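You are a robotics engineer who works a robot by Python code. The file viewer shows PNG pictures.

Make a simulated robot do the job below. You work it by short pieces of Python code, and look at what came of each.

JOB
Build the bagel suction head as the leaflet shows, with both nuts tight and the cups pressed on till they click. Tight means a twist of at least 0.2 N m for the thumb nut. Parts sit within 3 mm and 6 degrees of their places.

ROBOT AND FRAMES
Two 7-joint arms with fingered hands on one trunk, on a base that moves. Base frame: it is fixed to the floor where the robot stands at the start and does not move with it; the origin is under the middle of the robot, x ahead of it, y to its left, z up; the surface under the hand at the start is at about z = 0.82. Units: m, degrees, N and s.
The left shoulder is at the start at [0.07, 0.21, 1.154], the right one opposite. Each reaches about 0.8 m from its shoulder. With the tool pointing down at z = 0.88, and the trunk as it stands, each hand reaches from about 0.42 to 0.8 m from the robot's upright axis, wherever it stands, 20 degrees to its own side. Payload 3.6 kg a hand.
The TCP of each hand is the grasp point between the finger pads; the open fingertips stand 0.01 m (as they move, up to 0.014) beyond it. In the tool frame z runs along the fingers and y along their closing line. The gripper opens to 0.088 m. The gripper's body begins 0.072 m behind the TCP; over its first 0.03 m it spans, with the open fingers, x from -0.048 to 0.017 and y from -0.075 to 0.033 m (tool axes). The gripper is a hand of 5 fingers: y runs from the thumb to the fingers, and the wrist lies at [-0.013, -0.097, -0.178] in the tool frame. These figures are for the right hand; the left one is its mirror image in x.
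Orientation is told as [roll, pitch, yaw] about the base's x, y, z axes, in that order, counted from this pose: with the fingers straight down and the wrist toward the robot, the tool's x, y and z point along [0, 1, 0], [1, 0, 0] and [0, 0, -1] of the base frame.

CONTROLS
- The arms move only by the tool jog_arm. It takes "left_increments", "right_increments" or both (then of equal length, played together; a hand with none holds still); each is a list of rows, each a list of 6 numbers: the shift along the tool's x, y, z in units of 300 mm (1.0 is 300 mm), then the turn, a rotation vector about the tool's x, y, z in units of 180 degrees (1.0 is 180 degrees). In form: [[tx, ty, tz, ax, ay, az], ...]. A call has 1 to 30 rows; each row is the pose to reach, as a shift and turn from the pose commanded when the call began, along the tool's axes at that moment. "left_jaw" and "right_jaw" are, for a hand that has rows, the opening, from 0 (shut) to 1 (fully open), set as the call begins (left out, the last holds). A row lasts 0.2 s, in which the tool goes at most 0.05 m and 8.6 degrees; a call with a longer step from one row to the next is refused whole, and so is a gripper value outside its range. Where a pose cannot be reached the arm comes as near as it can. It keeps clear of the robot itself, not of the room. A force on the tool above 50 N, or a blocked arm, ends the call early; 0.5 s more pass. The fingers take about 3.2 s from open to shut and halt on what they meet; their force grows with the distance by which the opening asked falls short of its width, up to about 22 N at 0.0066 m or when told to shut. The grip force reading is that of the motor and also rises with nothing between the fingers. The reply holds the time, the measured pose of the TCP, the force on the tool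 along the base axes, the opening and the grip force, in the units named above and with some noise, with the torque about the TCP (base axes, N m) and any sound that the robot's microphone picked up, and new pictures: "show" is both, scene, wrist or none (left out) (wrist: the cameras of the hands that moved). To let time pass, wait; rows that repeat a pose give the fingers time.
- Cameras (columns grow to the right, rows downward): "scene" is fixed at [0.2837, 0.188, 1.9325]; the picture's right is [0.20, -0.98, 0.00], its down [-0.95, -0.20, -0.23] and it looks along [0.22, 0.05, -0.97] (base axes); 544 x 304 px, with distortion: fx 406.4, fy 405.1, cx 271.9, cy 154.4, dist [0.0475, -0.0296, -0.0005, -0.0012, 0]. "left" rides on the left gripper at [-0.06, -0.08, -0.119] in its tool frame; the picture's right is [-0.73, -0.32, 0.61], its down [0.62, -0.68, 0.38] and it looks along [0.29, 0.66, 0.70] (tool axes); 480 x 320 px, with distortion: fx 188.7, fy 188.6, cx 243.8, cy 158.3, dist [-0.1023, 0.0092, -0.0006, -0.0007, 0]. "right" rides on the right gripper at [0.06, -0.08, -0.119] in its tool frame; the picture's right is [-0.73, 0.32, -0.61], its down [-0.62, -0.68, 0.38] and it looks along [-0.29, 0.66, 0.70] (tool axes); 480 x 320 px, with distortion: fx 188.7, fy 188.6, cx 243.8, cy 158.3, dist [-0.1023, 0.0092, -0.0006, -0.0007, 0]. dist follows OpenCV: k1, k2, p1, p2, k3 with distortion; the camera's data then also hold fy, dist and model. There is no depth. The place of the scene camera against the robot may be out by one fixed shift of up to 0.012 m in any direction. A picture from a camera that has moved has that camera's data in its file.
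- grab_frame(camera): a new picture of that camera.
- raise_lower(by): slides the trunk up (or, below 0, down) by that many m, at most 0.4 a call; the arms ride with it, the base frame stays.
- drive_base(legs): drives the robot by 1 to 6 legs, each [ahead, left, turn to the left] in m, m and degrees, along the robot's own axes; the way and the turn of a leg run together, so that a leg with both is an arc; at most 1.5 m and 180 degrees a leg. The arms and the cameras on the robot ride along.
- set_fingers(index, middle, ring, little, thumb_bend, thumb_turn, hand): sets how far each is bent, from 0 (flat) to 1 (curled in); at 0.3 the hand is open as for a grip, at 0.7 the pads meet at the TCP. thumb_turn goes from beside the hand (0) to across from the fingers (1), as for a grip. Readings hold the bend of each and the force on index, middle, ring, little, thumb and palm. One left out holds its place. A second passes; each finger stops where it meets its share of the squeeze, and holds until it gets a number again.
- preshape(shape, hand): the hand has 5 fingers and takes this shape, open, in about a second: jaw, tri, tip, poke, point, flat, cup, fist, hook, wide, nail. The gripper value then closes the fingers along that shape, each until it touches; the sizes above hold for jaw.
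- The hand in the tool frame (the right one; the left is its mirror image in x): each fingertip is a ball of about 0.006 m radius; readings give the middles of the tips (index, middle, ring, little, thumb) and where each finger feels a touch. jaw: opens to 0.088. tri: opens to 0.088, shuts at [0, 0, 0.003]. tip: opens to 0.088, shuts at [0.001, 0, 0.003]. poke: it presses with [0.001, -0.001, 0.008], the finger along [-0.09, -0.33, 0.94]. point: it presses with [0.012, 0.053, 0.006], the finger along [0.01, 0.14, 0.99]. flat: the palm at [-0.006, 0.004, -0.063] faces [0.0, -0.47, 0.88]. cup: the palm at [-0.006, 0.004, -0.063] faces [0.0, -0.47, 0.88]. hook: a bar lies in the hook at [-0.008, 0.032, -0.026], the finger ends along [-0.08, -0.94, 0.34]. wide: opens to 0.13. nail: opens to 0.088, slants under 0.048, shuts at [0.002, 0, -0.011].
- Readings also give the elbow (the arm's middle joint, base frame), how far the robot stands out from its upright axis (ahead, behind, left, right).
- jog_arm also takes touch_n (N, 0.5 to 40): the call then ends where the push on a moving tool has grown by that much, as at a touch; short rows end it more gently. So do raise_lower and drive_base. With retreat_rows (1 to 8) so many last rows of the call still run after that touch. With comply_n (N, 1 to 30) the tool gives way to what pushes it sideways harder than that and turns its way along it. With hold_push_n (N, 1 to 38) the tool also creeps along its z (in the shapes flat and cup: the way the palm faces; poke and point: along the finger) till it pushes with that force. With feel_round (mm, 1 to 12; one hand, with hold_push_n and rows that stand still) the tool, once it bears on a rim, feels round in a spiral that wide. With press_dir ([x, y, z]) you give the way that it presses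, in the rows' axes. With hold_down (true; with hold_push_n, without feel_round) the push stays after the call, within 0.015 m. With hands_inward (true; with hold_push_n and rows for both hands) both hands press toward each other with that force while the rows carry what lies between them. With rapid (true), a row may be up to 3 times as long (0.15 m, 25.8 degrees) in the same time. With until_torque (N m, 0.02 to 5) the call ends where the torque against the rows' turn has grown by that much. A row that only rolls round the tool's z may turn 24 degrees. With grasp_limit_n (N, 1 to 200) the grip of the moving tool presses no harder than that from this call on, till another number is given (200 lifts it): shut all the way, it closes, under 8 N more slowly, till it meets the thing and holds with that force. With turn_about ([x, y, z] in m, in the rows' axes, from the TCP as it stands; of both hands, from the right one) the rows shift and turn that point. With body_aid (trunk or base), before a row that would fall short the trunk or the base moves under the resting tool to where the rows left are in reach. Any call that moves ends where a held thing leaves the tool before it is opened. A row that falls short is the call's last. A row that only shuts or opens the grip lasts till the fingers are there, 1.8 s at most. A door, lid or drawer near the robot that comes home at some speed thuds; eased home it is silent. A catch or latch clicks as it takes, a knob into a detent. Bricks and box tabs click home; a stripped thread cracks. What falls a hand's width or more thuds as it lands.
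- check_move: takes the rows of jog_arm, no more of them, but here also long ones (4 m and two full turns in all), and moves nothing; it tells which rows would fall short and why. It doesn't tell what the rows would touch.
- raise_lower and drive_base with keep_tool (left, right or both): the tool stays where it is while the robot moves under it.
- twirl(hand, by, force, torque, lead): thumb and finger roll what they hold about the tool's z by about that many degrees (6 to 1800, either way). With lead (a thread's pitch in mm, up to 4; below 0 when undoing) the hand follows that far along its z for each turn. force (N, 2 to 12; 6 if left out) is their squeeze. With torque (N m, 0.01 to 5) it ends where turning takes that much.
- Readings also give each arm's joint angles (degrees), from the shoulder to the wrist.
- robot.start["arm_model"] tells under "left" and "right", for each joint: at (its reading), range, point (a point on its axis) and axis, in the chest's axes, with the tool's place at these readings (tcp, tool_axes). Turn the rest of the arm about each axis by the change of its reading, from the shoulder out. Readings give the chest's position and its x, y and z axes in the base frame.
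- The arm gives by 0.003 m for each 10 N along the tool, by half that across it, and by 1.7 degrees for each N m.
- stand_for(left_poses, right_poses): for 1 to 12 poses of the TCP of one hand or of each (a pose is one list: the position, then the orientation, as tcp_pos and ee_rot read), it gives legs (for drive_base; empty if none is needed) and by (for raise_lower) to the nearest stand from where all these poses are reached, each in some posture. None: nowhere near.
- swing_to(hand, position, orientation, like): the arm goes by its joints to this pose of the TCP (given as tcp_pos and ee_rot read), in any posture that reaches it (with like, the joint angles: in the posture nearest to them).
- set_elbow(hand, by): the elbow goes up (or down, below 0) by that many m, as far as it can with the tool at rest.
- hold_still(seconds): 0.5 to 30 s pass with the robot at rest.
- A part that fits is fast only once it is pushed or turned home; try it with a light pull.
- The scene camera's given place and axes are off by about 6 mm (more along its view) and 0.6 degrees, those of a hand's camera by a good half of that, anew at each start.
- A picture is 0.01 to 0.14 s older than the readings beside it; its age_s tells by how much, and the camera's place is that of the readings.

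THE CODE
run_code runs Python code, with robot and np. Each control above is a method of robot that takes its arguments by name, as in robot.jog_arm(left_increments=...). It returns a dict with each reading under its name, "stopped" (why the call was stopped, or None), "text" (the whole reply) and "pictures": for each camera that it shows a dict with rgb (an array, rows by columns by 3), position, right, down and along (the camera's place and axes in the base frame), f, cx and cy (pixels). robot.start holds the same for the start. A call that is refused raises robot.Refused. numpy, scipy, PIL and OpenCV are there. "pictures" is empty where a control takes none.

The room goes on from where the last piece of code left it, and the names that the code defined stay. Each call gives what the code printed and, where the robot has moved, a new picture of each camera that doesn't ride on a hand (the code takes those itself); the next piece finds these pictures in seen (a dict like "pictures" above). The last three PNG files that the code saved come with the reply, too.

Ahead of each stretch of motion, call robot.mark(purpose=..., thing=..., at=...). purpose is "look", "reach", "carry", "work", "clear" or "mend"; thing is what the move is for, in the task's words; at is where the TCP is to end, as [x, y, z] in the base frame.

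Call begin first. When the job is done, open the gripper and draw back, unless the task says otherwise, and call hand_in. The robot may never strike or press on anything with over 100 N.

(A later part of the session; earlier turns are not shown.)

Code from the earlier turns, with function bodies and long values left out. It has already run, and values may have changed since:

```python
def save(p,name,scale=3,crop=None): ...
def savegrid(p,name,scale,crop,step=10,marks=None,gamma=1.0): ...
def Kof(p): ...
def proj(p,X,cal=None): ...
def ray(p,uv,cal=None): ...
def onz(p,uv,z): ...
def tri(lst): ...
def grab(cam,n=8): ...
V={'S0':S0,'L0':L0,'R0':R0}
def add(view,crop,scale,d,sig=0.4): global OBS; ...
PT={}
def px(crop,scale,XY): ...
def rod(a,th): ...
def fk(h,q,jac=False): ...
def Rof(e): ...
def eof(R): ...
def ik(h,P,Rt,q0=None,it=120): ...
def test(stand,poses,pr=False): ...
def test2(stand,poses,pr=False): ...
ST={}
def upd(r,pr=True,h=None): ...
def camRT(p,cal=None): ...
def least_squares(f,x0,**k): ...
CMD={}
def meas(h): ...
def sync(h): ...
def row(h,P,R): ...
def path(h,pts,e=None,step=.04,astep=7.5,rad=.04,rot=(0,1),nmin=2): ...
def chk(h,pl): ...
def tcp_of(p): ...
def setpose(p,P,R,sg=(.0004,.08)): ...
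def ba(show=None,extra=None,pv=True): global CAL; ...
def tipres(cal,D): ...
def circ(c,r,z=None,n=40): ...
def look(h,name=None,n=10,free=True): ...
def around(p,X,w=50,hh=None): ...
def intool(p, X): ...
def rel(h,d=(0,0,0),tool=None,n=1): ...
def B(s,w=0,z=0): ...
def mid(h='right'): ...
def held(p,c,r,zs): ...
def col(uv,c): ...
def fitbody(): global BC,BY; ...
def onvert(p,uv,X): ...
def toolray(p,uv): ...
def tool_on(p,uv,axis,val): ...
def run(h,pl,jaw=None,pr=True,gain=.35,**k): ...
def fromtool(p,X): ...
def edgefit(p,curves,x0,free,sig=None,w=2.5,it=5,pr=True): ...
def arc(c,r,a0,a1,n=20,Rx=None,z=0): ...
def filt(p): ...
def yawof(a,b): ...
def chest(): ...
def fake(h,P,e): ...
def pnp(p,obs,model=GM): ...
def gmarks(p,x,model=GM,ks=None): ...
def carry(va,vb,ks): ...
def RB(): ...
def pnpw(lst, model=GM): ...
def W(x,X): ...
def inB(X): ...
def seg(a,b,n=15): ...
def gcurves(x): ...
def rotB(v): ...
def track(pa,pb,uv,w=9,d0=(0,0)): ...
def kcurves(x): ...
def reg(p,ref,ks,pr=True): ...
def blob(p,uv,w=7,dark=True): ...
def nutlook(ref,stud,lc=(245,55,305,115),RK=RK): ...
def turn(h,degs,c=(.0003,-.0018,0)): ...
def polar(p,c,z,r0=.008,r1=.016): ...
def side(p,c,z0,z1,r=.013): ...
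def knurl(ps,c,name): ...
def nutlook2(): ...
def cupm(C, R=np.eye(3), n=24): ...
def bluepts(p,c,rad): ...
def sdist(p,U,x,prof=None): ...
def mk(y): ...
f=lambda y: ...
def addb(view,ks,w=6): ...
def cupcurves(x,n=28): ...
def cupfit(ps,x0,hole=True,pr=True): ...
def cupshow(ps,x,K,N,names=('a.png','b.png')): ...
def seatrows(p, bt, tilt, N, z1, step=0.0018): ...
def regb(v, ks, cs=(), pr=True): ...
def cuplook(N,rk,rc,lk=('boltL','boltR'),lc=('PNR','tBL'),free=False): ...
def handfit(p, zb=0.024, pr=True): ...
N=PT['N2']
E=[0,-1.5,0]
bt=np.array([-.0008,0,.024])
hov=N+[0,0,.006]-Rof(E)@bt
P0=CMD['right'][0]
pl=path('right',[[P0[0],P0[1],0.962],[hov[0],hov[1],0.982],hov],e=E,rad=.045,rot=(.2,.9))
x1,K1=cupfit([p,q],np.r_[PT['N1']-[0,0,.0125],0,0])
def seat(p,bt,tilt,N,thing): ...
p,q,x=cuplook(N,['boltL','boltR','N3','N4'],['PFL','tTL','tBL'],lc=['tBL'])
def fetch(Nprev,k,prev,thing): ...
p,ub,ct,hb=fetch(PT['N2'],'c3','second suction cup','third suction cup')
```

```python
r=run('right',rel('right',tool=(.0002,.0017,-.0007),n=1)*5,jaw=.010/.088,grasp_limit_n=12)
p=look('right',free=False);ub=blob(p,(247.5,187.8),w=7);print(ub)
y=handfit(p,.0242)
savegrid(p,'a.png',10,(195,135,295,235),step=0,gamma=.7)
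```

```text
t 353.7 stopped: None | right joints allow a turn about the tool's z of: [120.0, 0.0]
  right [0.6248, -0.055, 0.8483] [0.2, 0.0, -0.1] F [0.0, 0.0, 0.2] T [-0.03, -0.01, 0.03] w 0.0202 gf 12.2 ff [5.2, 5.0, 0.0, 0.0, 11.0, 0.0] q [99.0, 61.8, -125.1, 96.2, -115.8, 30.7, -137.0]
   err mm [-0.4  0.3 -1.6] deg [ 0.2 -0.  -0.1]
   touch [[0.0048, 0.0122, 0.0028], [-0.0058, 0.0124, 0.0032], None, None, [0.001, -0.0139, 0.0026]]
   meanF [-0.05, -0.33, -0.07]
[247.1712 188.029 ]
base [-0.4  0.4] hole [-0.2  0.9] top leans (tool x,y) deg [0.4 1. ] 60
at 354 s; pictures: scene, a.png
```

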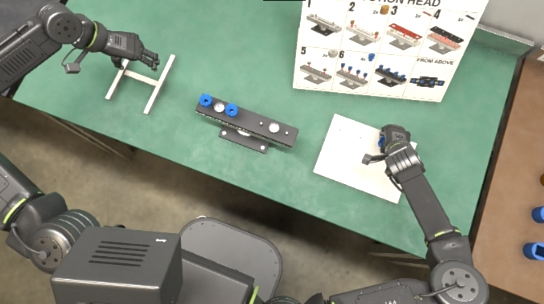

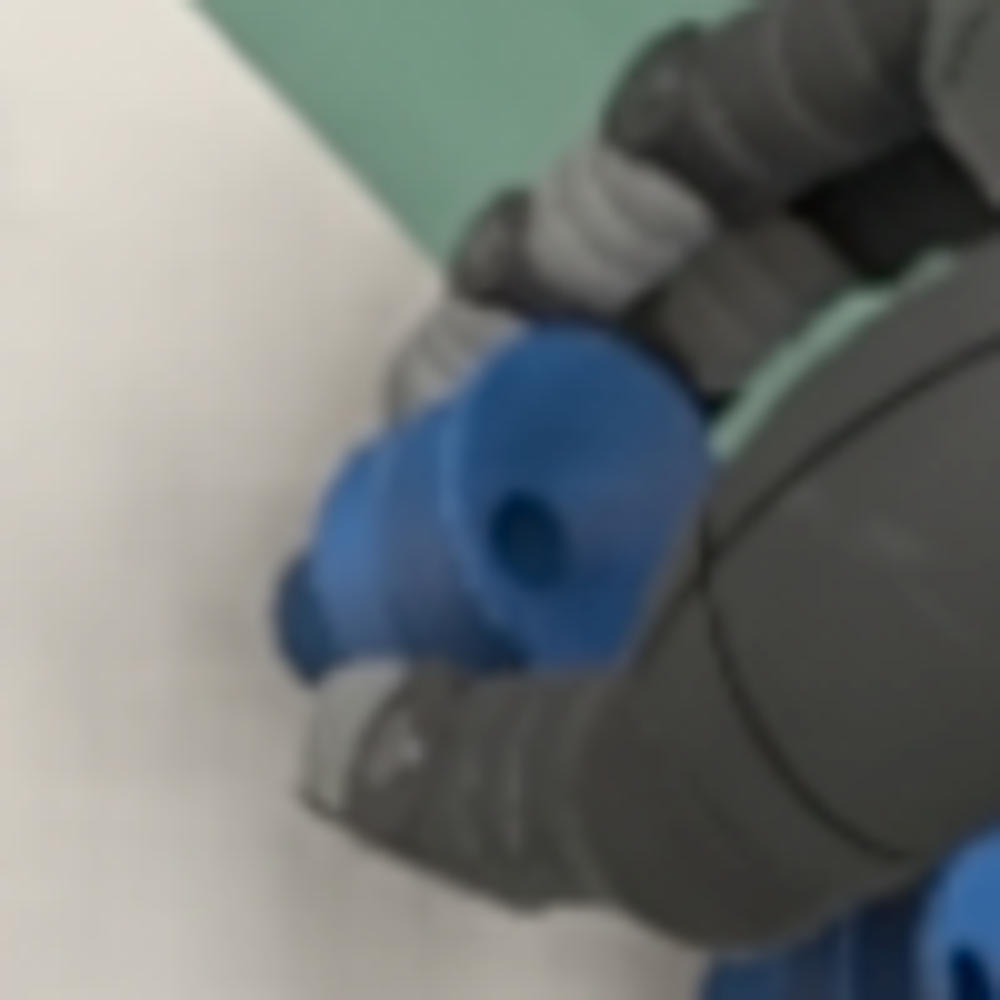

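```python
N=PT['N3'];E=[0,-.7,0];bt=np.array([-.0003,.0006,.0237])
hov=N+[-.0008,0,.0055]-Rof(E)@bt
P0=CMD['right'][0]
pl=path('right',[[P0[0],P0[1],0.95],[hov[0],hov[1],0.984],hov],e=E,rad=.045,rot=(.2,.9))
chk('right',pl)
robot.mark(purpose='carry',thing='third suction cup',at=[round(float(hov[0]),4),round(float(hov[1]),4),0.934])
r=run('right',pl+[pl[-1]]*2,jaw=0,grasp_limit_n=200)
p,q,x=cuplook(N,['boltL','boltR','N4'],['PFR','tTL','tBL'],lc=['tBL'],free=True);V['R31']=p
y=handfit(p)
for k in('N1','N2'):
    x1,K1=cupfit([p,q],np.r_[PT[k]-[0,0,.0125],0,0]);print(k,(x1[:3]-PT[k])*1000)
savegrid(p,'c.png',4.5,(80,20,340,300),step=0,marks=np.vstack([proj(p,c) for k in('N1','N2') for c in cupcurves(np.r_[PT[k]-[0,0,.0125],0,0])[1:2]]),gamma=.7)
```

```text
15 rows: every row is in reach
right fingertips at the last pose, as now bent (base frame): [[0.604, 0.281, 0.949], [0.604, 0.266, 0.949], [0.582, 0.253, 1.003], [0.581, 0.244, 1.008], [0.571, 0.275, 0.95]]
t 358.3 stopped: None | right joints allow a turn about the tool's z of: [100.0, -50.0]
  right [0.5892, 0.275, 0.9518] [0.4, -0.6, -0.3] F [0.7, 0.1, 0.4] T [-0.01, -0.05, -0.02] w 0.0168 gf 22.2 ff [9.6, 10.2, 0.1, 0.1, 21.2, 0.1] q [107.1, 24.0, -112.2, 118.9, -123.6, 68.4, -83.5]
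   err mm [1.4 0.1 0.9] deg [ 0.4  0.1 -0.3]
   touch [[0.0063, 0.0115, 0.0032], [-0.0055, 0.012, 0.0032], None, None, [0.0009, -0.0143, 0.0028]]
   meanF [0.21, 0.1, -0.15]
regb 5 [ 0.0004  0.0005  0.     -0.0009 -0.0004 -0.0008] res [-0.   0.   0.  -0.1  0.1  0.1 -0.2 -0.4  0.4  0.3]
regb 3 [ 0.0002  0.0001  0.0001 -0.0005 -0.     -0.0006] res [-0.2  0.   0.2  0.1 -0.  -0.2]
cup base [0.5888 0.2772 0.9288] tilt deg [2.4 2.1] n [63, 51] [119, 60] med 0.16 hole px [247.43 187.23]
base-N mm [-0.6963  2.643   7.0979] in tool [ 0.0018 -0.0006  0.0228] N in tool [-0.0008  0.      0.0299]
base [ 1.3 -0.2] hole [0.3 1.6] top leans (tool x,y) deg [-2.   3.5] 59
cup base [0.6122 0.4202 0.9096] tilt deg [-2.7  1.8] n [129, 54] [140, 72] med 0.2 hole px [109.81  66.47]
N1 [ -1.5133  -1.9347 -12.1733]
cup base [0.6008 0.3524 0.9101] tilt deg [-1.5  0.5] n [113, 49] [123, 60] med 0.14 hole px [168.87 128.66]
N2 [ -1.5665  -0.946  -11.6038]
at 358 s; pictures: scene, a.png, b.png, c.png
```

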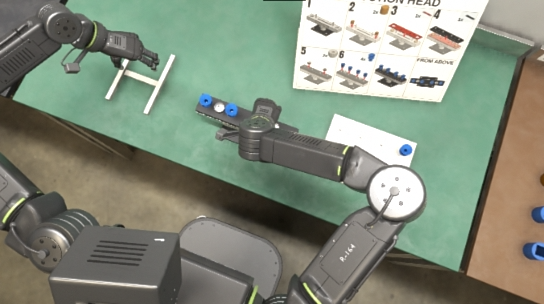

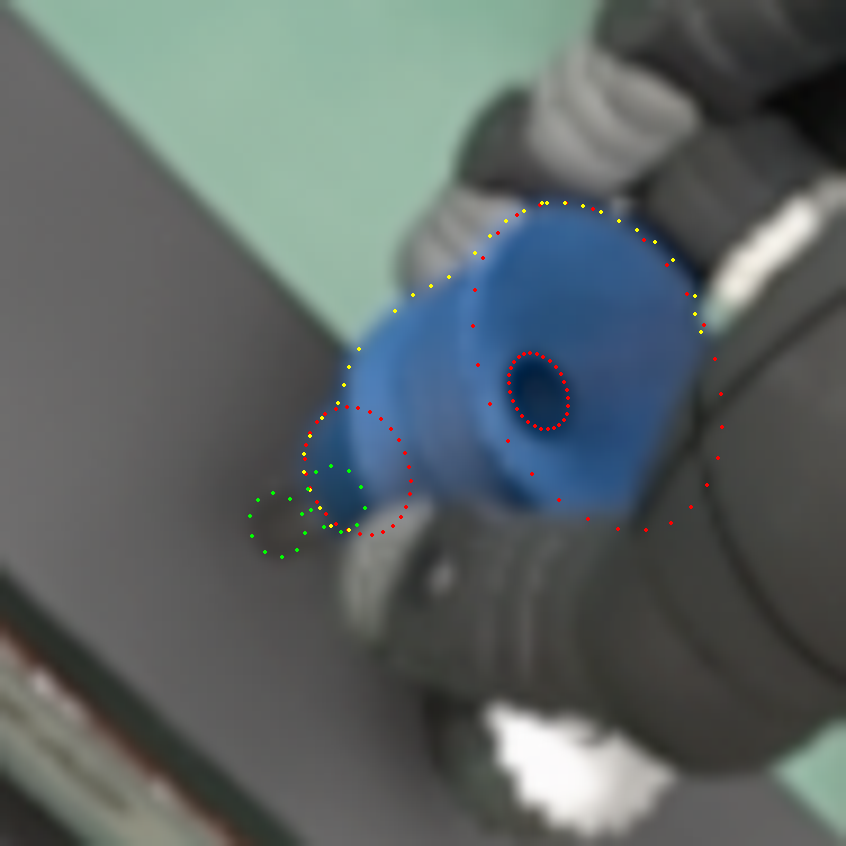

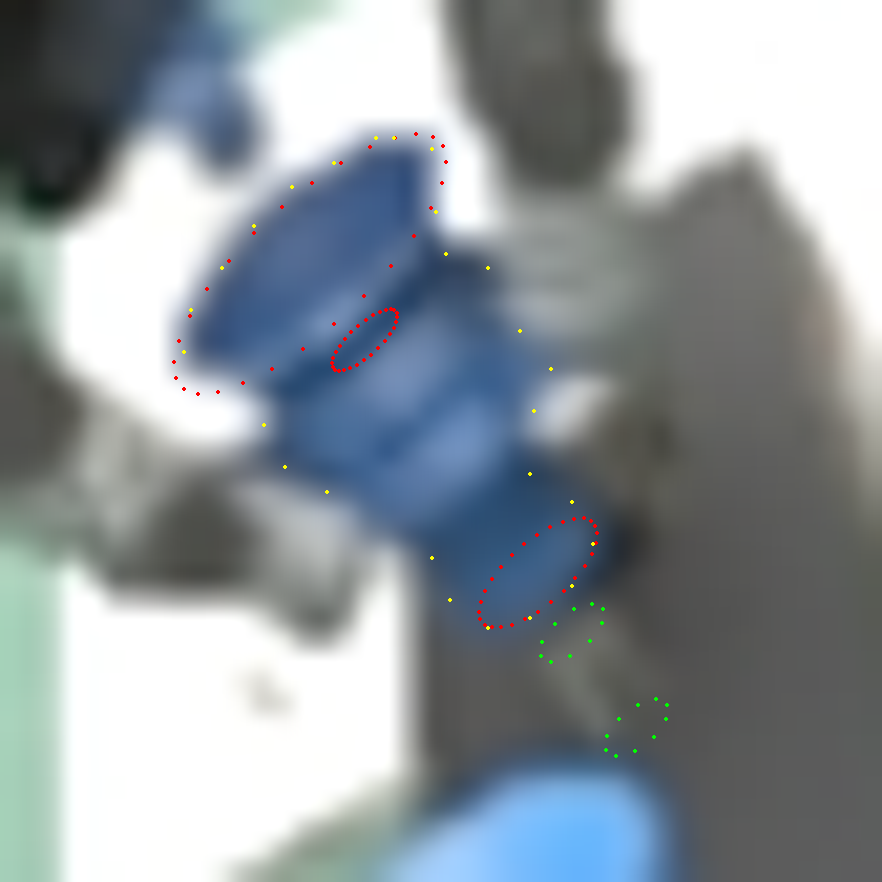

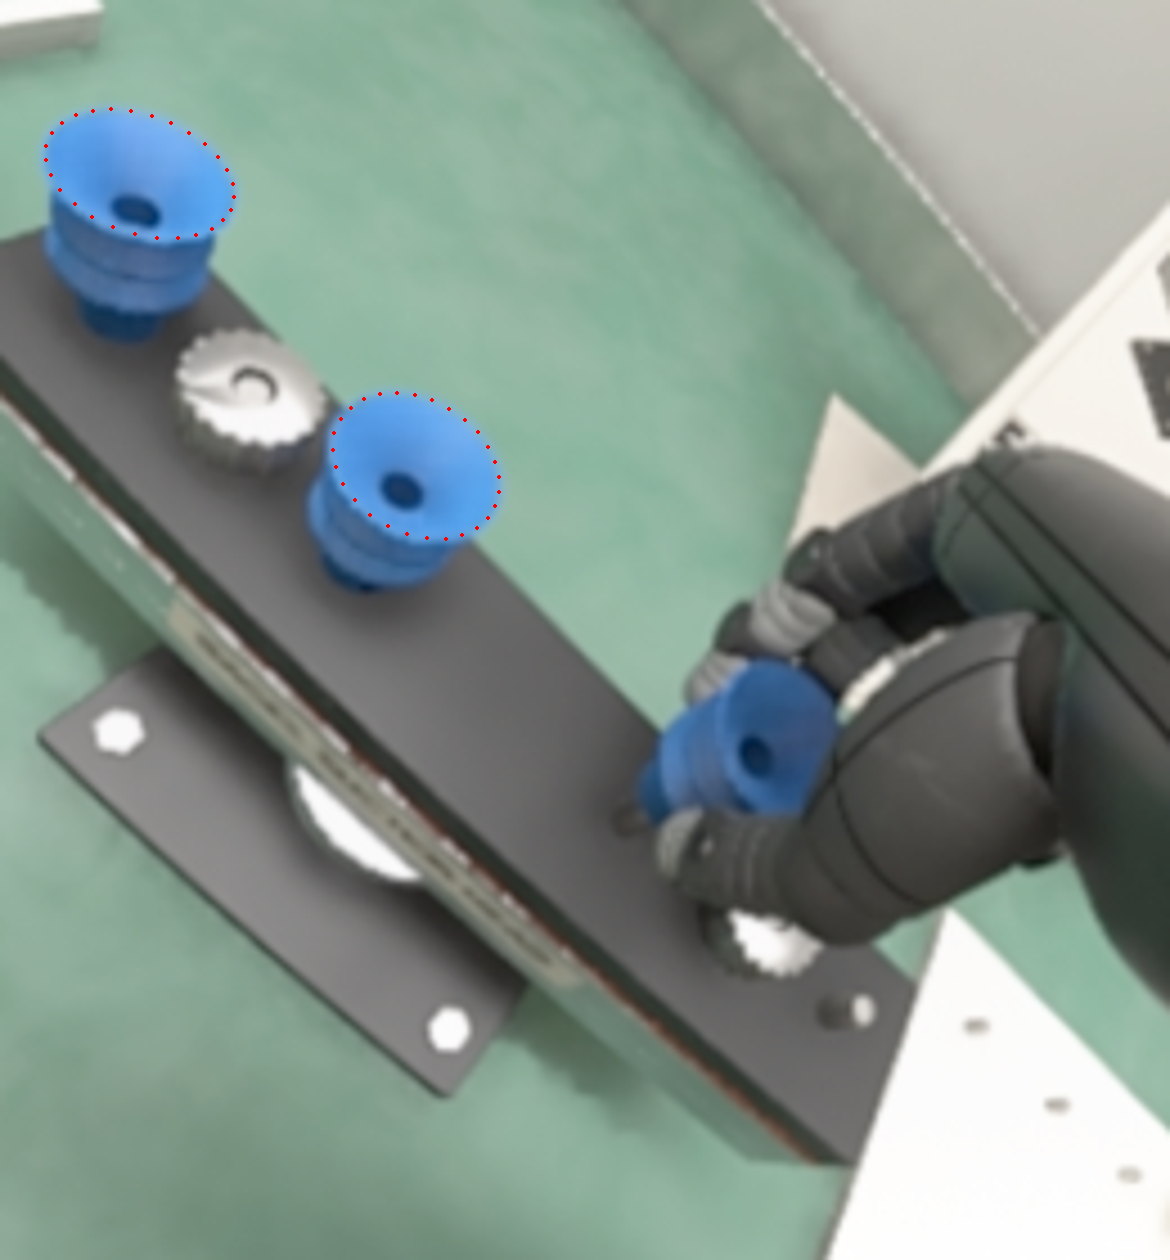

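```python
ok=seat(p,[-.0006,.0003,.0237],[0,0],N,'third suction cup')
p,q,x=cuplook(N,['boltL','boltR','N4'],['PFR','tTL','tBL'],lc=['tBL'])
```

```text
t 360.3 stopped: None | right joints allow a turn about the tool's z of: [100.0, -50.0]
  right [0.5898, 0.274, 0.9372] [0.4, -0.6, -0.3] F [0.7, -1.2, 1.4] T [0.03, -0.03, -0.04] w 0.0167 gf 22.1 ff [11.2, 12.8, 0.0, 0.0, 21.8, 0.0] q [105.2, 23.6, -113.3, 118.7, -126.3, 68.1, -82.2]
   err mm [ 1.7 -0.7  2.2] deg [ 0.4  0.1 -0.3]
   touch [[0.0065, 0.0113, 0.0028], [-0.0046, 0.0127, 0.0027], None, None, [0.0015, -0.0143, 0.0022]]
t 362.8 stopped: None | right joints allow a turn about the tool's z of: [100.0, -50.0] ; heard: snap
  right [0.5892, 0.2741, 0.9312] [0.3, -0.8, -0.2] F [0.1, -1.0, 14.6] T [0.01, 0.1, -0.02] w 0.0167 gf 22.4 ff [10.7, 11.3, 0.0, 0.0, 23.3, 0.1] q [104.3, 23.5, -113.7, 118.3, -127.4, 67.8, -81.9]
   err mm [ 1.1 -0.5  2.6] deg [ 0.3 -0.1 -0.2]
   touch [[0.0059, 0.012, 0.0012], [-0.0049, 0.012, 0.0014], None, None, [0.0007, -0.0135, 0.0016]]
t 364.2 stopped: None | right joints allow a turn about the tool's z of: [100.0, -50.0] ; heard: pop
  right [0.5886, 0.2728, 0.936] [0.4, -0.7, -0.4] F [2.2, -1.0, -1.2] T [0.03, -0.03, 0.0] w 0.0163 gf 22.2 ff [12.7, 13.7, 0.0, 0.0, 20.8, 0.0] q [105.1, 23.7, -113.3, 118.8, -126.5, 68.2, -82.2]
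   err mm [ 0.2 -1.8  1.5] deg [ 0.4 -0.  -0.4]
   touch [[0.0065, 0.0123, 0.0039], [-0.0034, 0.0118, 0.0033], None, None, [0.0016, -0.0143, 0.0015]]
   meanF [1.84, -0.78, -4.49]
regb 5 [ 0.0001  0.0017  0.0003 -0.0059 -0.0002 -0.0004] res [-0.1  0.1  0.  -0.2 -0.4  0.1  0.3 -1.   0.3  1.1]
regb 3 [ 0.0001 -0.0001  0.0003 -0.0015  0.0002  0.0002] res [-0.1  0.   0.2 -0.  -0.1 -0.1]
cup base [0.5887 0.2767 0.9125] tilt deg [1.9 1.5] n [65, 46] [121, 80] med 0.15 hole px [246.6  187.56]
base-N mm [-0.8597  2.0783 -9.1747] in tool [ 0.002  -0.0003  0.0239] N in tool [-0.      0.0007  0.0147]
at 364 s; pictures: scene, a.png, b.png
```

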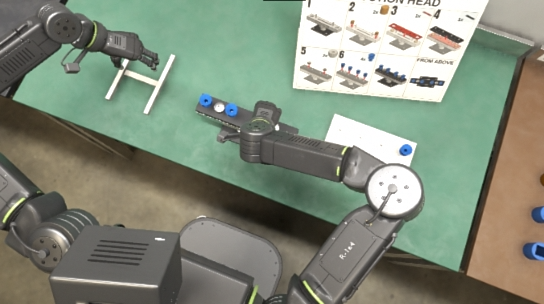

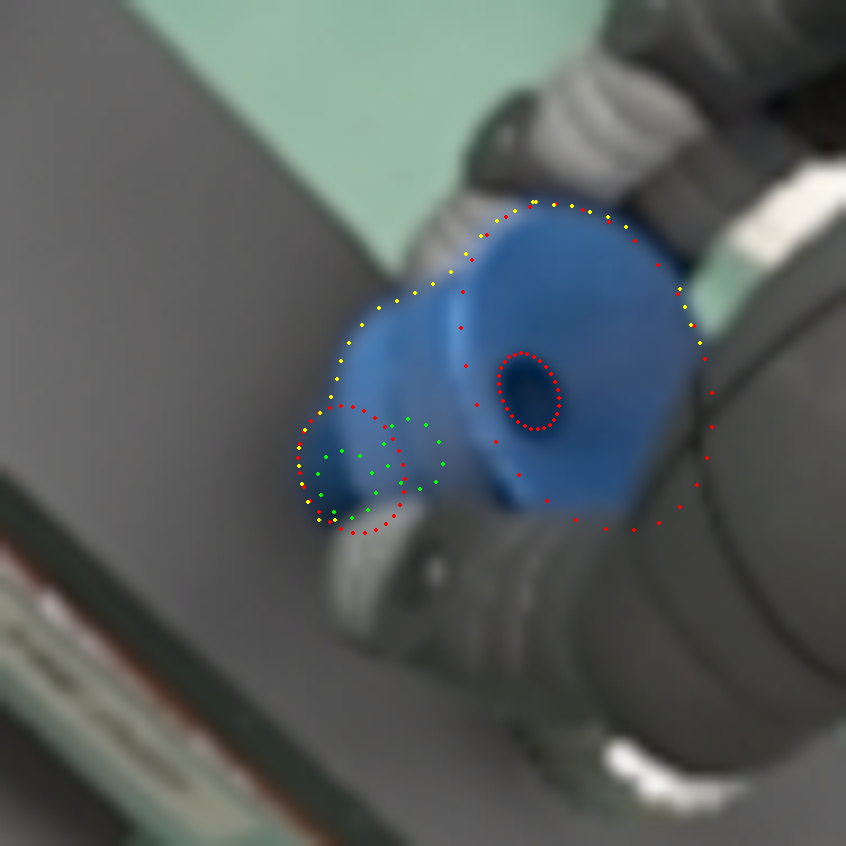

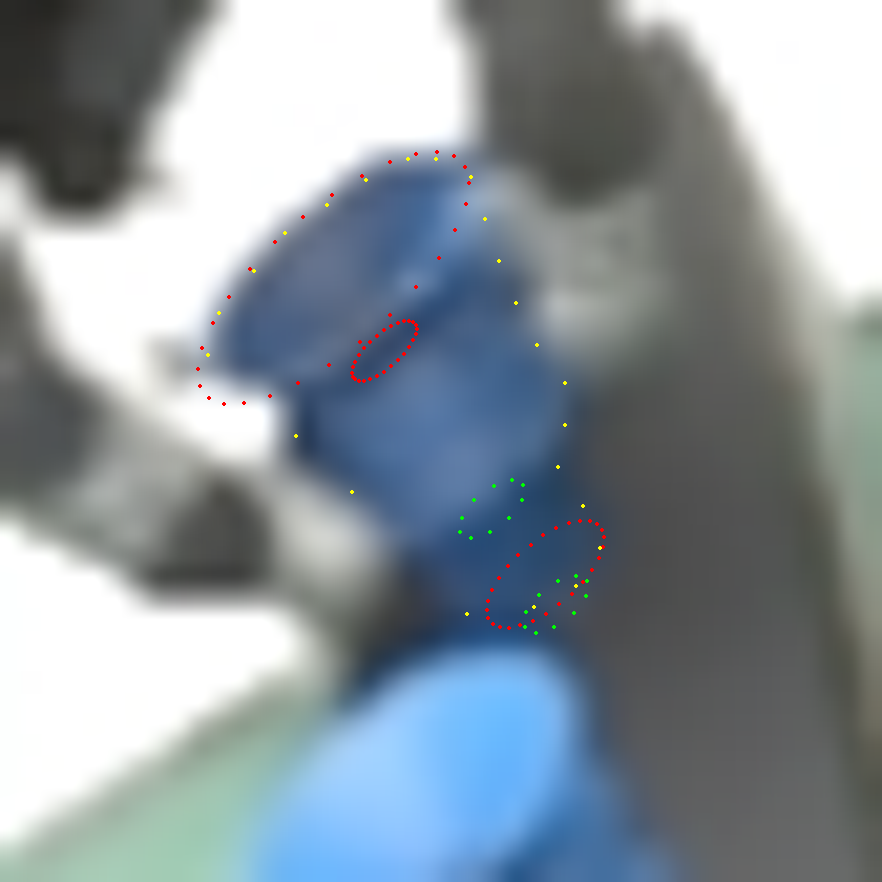

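```python
robot.mark(purpose='mend',thing='third suction cup',at=[0.589,0.274,0.949])
pl=path('right',[CMD['right'][0]+[.0003,.0003,.0135]],nmin=3)
r=run('right',pl+[pl[-1]],gain=.8)
p,q,x=cuplook(N,['boltL','boltR','N4'],['tTL','tBL'],lc=['tBL'],free=True)
```

```text
t 365.1 stopped: None | right joints allow a turn about the tool's z of: [100.0, -50.0]
  right [0.5891, 0.2756, 0.9486] [0.4, -0.7, -0.2] F [0.0, -0.5, 0.1] T [-0.01, -0.01, 0.0] w 0.0163 gf 21.7 ff [12.5, 12.7, 0.0, 0.0, 21.5, 0.0] q [106.5, 24.0, -112.2, 118.9, -124.2, 68.5, -83.4]
   err mm [0.7 0.6 0.2] deg [ 0.4 -0.  -0.2]
   touch [[0.0075, 0.012, 0.0028], [-0.0037, 0.0126, 0.0028], None, None, [0.0014, -0.0137, 0.0013]]
regb 4 [-0.0006  0.     -0.0002 -0.0019 -0.0004 -0.0024] res [-0.1  0.   0.1 -0.1 -0.1 -0.   0.3  0.2]
regb 3 [-0.0001  0.      0.0003 -0.0013  0.0005 -0.0006] res [-0.1  0.1  0.2 -0.  -0.1 -0.1]
cup base [0.5872 0.2784 0.9256] tilt deg [3.1 2.4] n [66, 46] [119, 59] med 0.13 hole px [246.51 187.5 ]
base-N mm [-2.2882  3.7755  3.8676] in tool [ 0.003  -0.0015  0.0228] N in tool [-0.0008  0.0008  0.0267]
at 365 s; pictures: scene, a.png, b.png
```

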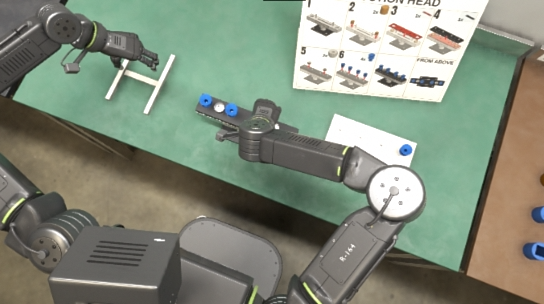

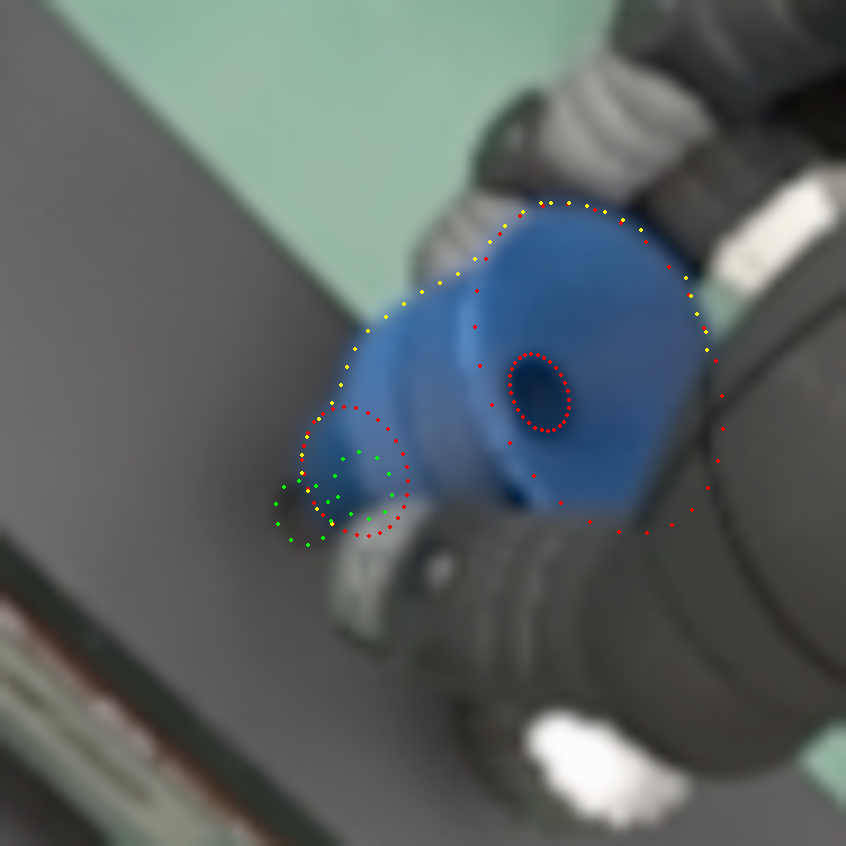

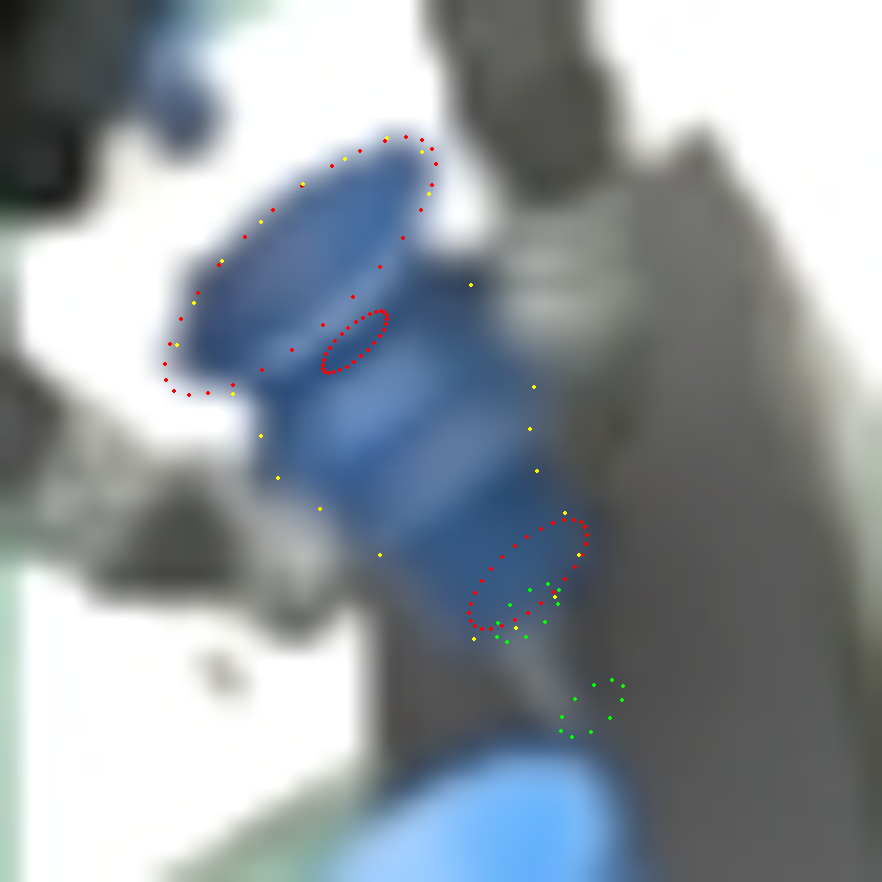

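```python
def seat(p,bt,tilt,N,thing,mk=True):
    pl=seatrows(p,np.array(bt),np.radians(tilt),N,.9105,step=.002)
    r=run('right',pl,touch_n=4,gain=0)
    if r['stopped'] and meas('right')[0][2]>.938: print('EARLY CONTACT');return False
    P0,R0=CMD['right']
    if mk:robot.mark(purpose='work',thing=thing,at=[round(float(P0[0]),4),round(float(P0[1]),4),0.932])
    z=meas('right')[0][2];n=int(round((z-.9275)/.0012));snap='snap' in r['text']
    r=run('right',[(P0+[0,0,-.0012*i],R0) for i in range(1,n+1)],touch_n=14,gain=0)
    return snap or 'snap' in r['text']
ok=seat(p,[.0006,-.0001,.0237],[0,0],N,'third suction cup',mk=False);print(ok)
p,q,x=cuplook(N,['boltL','boltR','N4'],['tTL','tBL'],lc=['tBL'])
```

```text
t 366.9 stopped: None | right joints allow a turn about the tool's z of: [100.0, -50.0]
  right [0.5892, 0.2737, 0.9368] [0.4, -0.7, -0.4] F [1.2, -0.2, -0.2] T [0.02, 0.02, 0.0] w 0.0163 gf 22.3 ff [12.4, 12.7, 0.0, 0.0, 21.7, 0.0] q [104.9, 23.9, -113.2, 118.5, -126.4, 68.0, -82.6]
   err mm [-0.7 -0.4  2.2] deg [ 0.4 -0.  -0.4]
   touch [[0.0065, 0.0114, 0.0037], [-0.0039, 0.0126, 0.0032], None, None, [0.0017, -0.0139, 0.0021]]
t 368.9 stopped: None | right joints allow a turn about the tool's z of: [100.0, -50.0] ; heard: snap
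  right [0.5912, 0.2735, 0.9317] [0.4, -0.8, -0.3] F [-1.0, -0.8, 12.1] T [-0.02, 0.07, 0.01] w 0.0167 gf 22.1 ff [11.9, 14.1, 0.0, 0.0, 23.7, 0.1] q [104.1, 23.7, -113.5, 118.1, -127.4, 67.8, -82.3]
   err mm [ 1.5 -0.5  3.1] deg [ 0.4  -0.1  -0.29]
   touch [[0.007, 0.0117, 0.0033], [-0.0036, 0.0106, 0.0029], None, None, [0.0026, -0.0149, 0.0025]]
True
regb 4 [-0.0014  0.0003 -0.0004 -0.0025 -0.0002 -0.0018] res [-0.1  0.1  0.1 -0.2 -0.2 -0.   0.9  1.4]
regb 3 [-0.0002 -0.0003  0.0003 -0.0009  0.0004  0.0002] res [-0.  -0.   0.2 -0.1 -0.1  0. ]
cup base [0.5889 0.2761 0.9086] tilt deg [2.4 2.7] n [71, 51] [123, 90] med 0.2 hole px [247.28 187.54]
base-N mm [ -0.6504   1.5092 -13.1046] in tool [ 0.0023 -0.001   0.0227] N in tool [ 0.0008 -0.0001  0.0096]
at 369 s; pictures: scene, a.png, b.png
```

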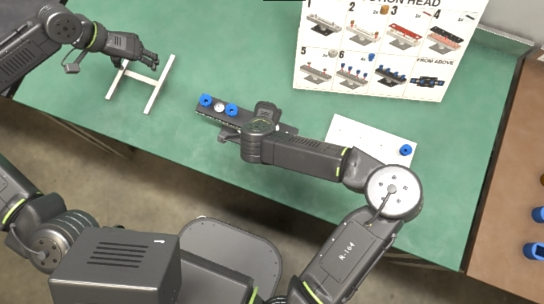

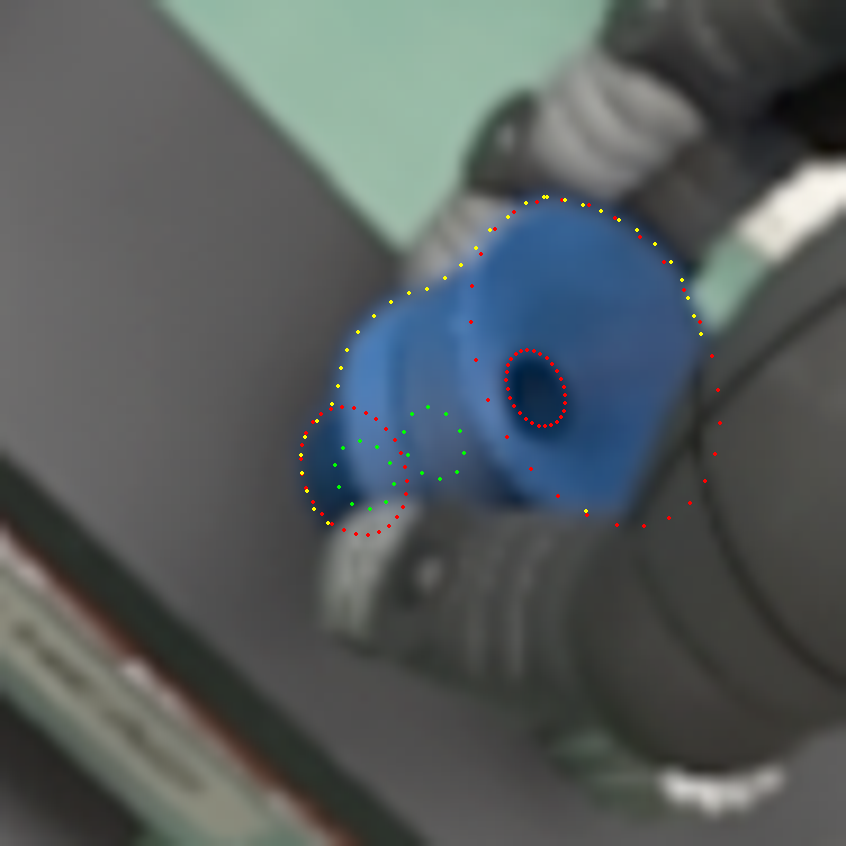

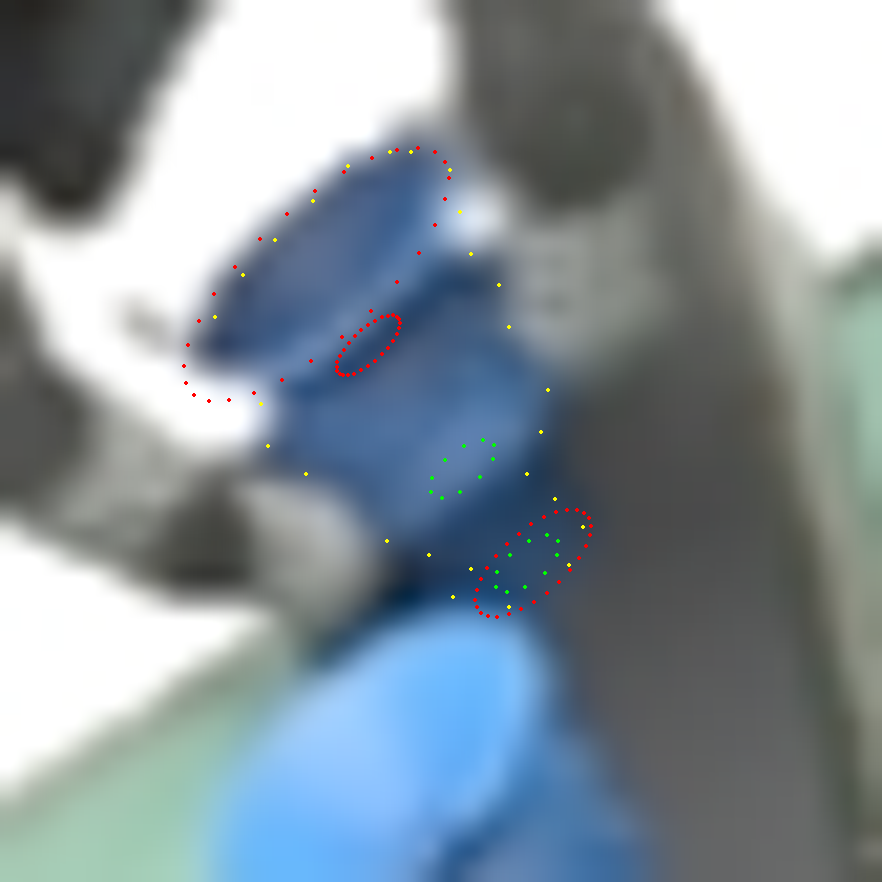

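```python
def tug():
    F=ST['right_force'][2]
    for i in range(3):
        up=(F+(1.5 if i==0 else 2.6))/2.3e3
        pl=rel('right',(0,0,up),n=3 if i==0 else 1);r=run('right',pl+[pl[-1]]*3,gain=0)
        F=.7*r['right_mean force'][2]+.3*r['right_force'][2];print('up',round(up*1e3,1),'F',round(F,2))
        if 'heard' in r['text']:return False
        if F<-1.6:return True
robot.mark(purpose='work',thing='third suction cup',at=[0.590,0.274,0.933])
print(tug())
p,q,x=cuplook(N,['boltL','boltR','N4'],['tTL','tBL'],lc=['tBL'])
```

```text
t 370.1 stopped: None | right joints allow a turn about the tool's z of: [100.0, -50.0]
  right [0.5903, 0.2727, 0.9327] [0.4, -0.7, -0.1] F [-1.5, 0.4, 0.1] T [0.03, 0.05, 0.0] w 0.0164 gf 21.7 ff [12.5, 12.8, 0.0, 0.0, 22.7, 0.0] q [104.4, 23.8, -113.4, 118.3, -126.9, 67.9, -82.5]
   err mm [ 0.4 -1.4  1.8] deg [ 0.4 -0.  -0.1]
   touch [[0.0069, 0.012, 0.0023], [-0.0036, 0.011, 0.0028], None, None, [0.0021, -0.0139, 0.0022]]
   meanF [-1.74, 0.42, 0.71]
up 5.9 F 0.53
t 371.0 stopped: None | right joints allow a turn about the tool's z of: [100.0, -50.0]
  right [0.5897, 0.2746, 0.9327] [0.4, -0.7, -0.1] F [-0.7, 0.8, -3.3] T [-0.01, 0.01, 0.0] w 0.0157 gf 22.1 ff [9.0, 7.7, 0.1, 0.1, 20.8, 0.0] q [104.4, 23.7, -113.3, 118.4, -126.8, 68.0, -82.4]
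   err mm [-0.1  0.4  1.5] deg [ 0.4 -0.  -0.1]
   touch [[0.0062, 0.0114, 0.0035], [-0.0064, 0.0105, 0.0033], None, None, [0.0013, -0.015, 0.002]]
   meanF [-1.44, 0.41, -2.72]
up 1.4 F -2.89
True
regb 4 [-0.0003 -0.     -0.0003 -0.004  -0.0003 -0.0022] res [-0.1  0.1  0.1 -0.2 -0.2 -0.   0.9  1.5]
regb 3 [ 0.0002 -0.0002  0.0004 -0.0013  0.0001  0.0001] res [-0.1  0.   0.2 -0.  -0.1 -0. ]
cup base [0.5888 0.2761 0.9084] tilt deg [2.3 3.1] n [63, 43] [121, 90] med 0.17 hole px [246.76 188.21]
base-N mm [ -0.7664   1.4605 -13.2749] in tool [ 0.0016 -0.0009  0.0241] N in tool [0.0002 0.0001 0.0108]
at 371 s; pictures: scene, a.png, b.png
```

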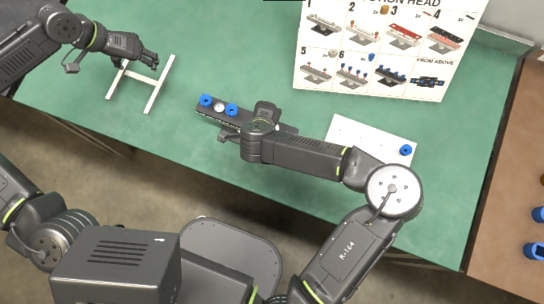

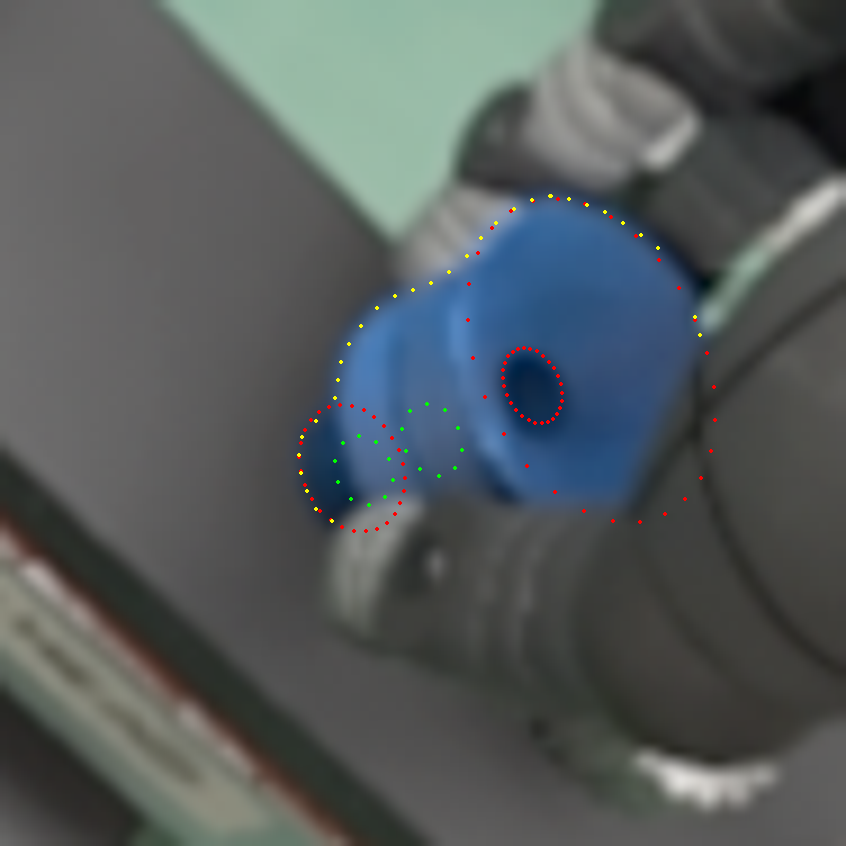

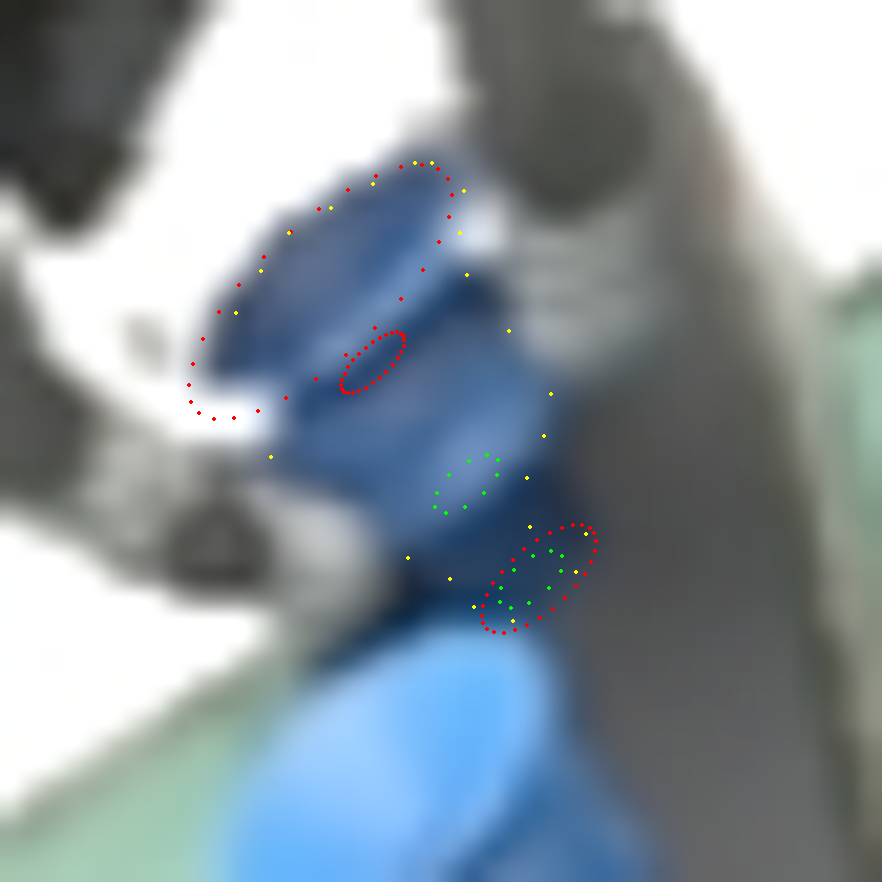

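```python
ps=grab('scene');C=PT['c4'];u0=proj(ps,C)[0];d=blob(ps,u0,w=2)-u0;print('scene check px',d);assert np.linalg.norm(d)<1
robot.mark(purpose='clear',thing='third suction cup',at=[0.5895,0.2746,0.975])
r=run('right',rel('right',(0,0,-.001),n=1)*3,jaw=.048/.088)
g=np.array([C[0]+.0004,C[1]+.0006,0.8502])
pl=path('right',[[N[0],N[1],1.0],[g[0],g[1],0.93],g],e=[0,0,-10],rad=.03,rot=(.15,.7),step=.036)
rr=chk('right',pl);print(np.array([x[0] for x in pl]).round(3))
assert 'every row is in reach' in rr['text'] and 'heard' not in r['text']
robot.mark(purpose='reach',thing='fourth suction cup',at=[round(float(v),4) for v in g])
r=run('right',pl+[pl[-1]]*2)
p=look('right');ub=blob(p,proj(p,C)[0],w=7);ct=intool(p,C);hb=tool_on(p,[ub],2,ct[2]);print(ub,ct,hb)
savegrid(p,'a.png',10,(195,135,295,235),step=0,gamma=.7)
q=look('left');savegrid(q,'b.png',9,(215,0,335,140),step=0,gamma=.8)
```

```text
scene check px [ 0.1491 -0.1035]
t 372.2 stopped: None | right joints allow a turn about the tool's z of: [100.0, -50.0]
  right [0.5906, 0.2735, 0.9327] [0.4, -0.7, -0.2] F [0.5, -0.4, -0.6] T [-0.02, 0.0, 0.0] w 0.0452 gf 0.1 ff [0.0, 0.0, 0.0, 0.1, 0.0, 0.1] q [104.4, 23.8, -113.3, 118.5, -127.0, 68.0, -82.3]
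   err mm [ 0.7 -0.6  1.5] deg [ 0.4 -0.  -0.2]
   meanF [-0.4, 0.56, 0.15]
19 rows: every row is in reach
right fingertips at the last pose, as now bent (base frame): [[0.645, -0.112, 0.845], [0.641, -0.128, 0.846], [0.605, -0.135, 0.899], [0.603, -0.144, 0.904], [0.583, -0.109, 0.847]]
[[ 0.59   0.274  0.945]
 [ 0.59   0.274  0.963]
 [ 0.59   0.272  0.985]
 [ 0.591  0.25   0.995]
 [ 0.593  0.222  0.99 ]
 [ 0.595  0.191  0.985]
 [ 0.597  0.158  0.979]
 [ 0.6    0.124  0.973]
 [ 0.602  0.09   0.967]
 [ 0.604  0.055  0.96 ]
 [ 0.607  0.02   0.954]
 [ 0.609 -0.014  0.948]
 [ 0.611 -0.047  0.942]
 [ 0.613 -0.077  0.937]
 [ 0.615 -0.104  0.927]
 [ 0.616 -0.114  0.904]
 [ 0.616 -0.114  0.882]
 [ 0.616 -0.114  0.864]
 [ 0.616 -0.114  0.85 ]]
t 376.8 stopped: None | right joints allow a turn about the tool's z of: [110.0, -10.0]
  right [0.6134, -0.1154, 0.8487] [0.2, 0.0, -10.2] F [-0.8, 0.7, 0.5] T [0.02, -0.01, 0.01] w 0.0476 gf 0.0 ff [0.0, 0.1, 0.0, 0.0, 0.0, 0.0] q [96.7, 66.4, -122.2, 92.4, -116.4, 32.7, -134.8]
   err mm [-2.2 -1.1 -1.5] deg [ 0.2  -0.04 -0.2 ]
   meanF [0.23, -0.1, -0.27]
[247.6265 186.7249] [ 0.0006  0.0013 -0.0052] [ 0.      0.002  -0.0052]
at 377 s; pictures: scene, a.png, b.png
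```

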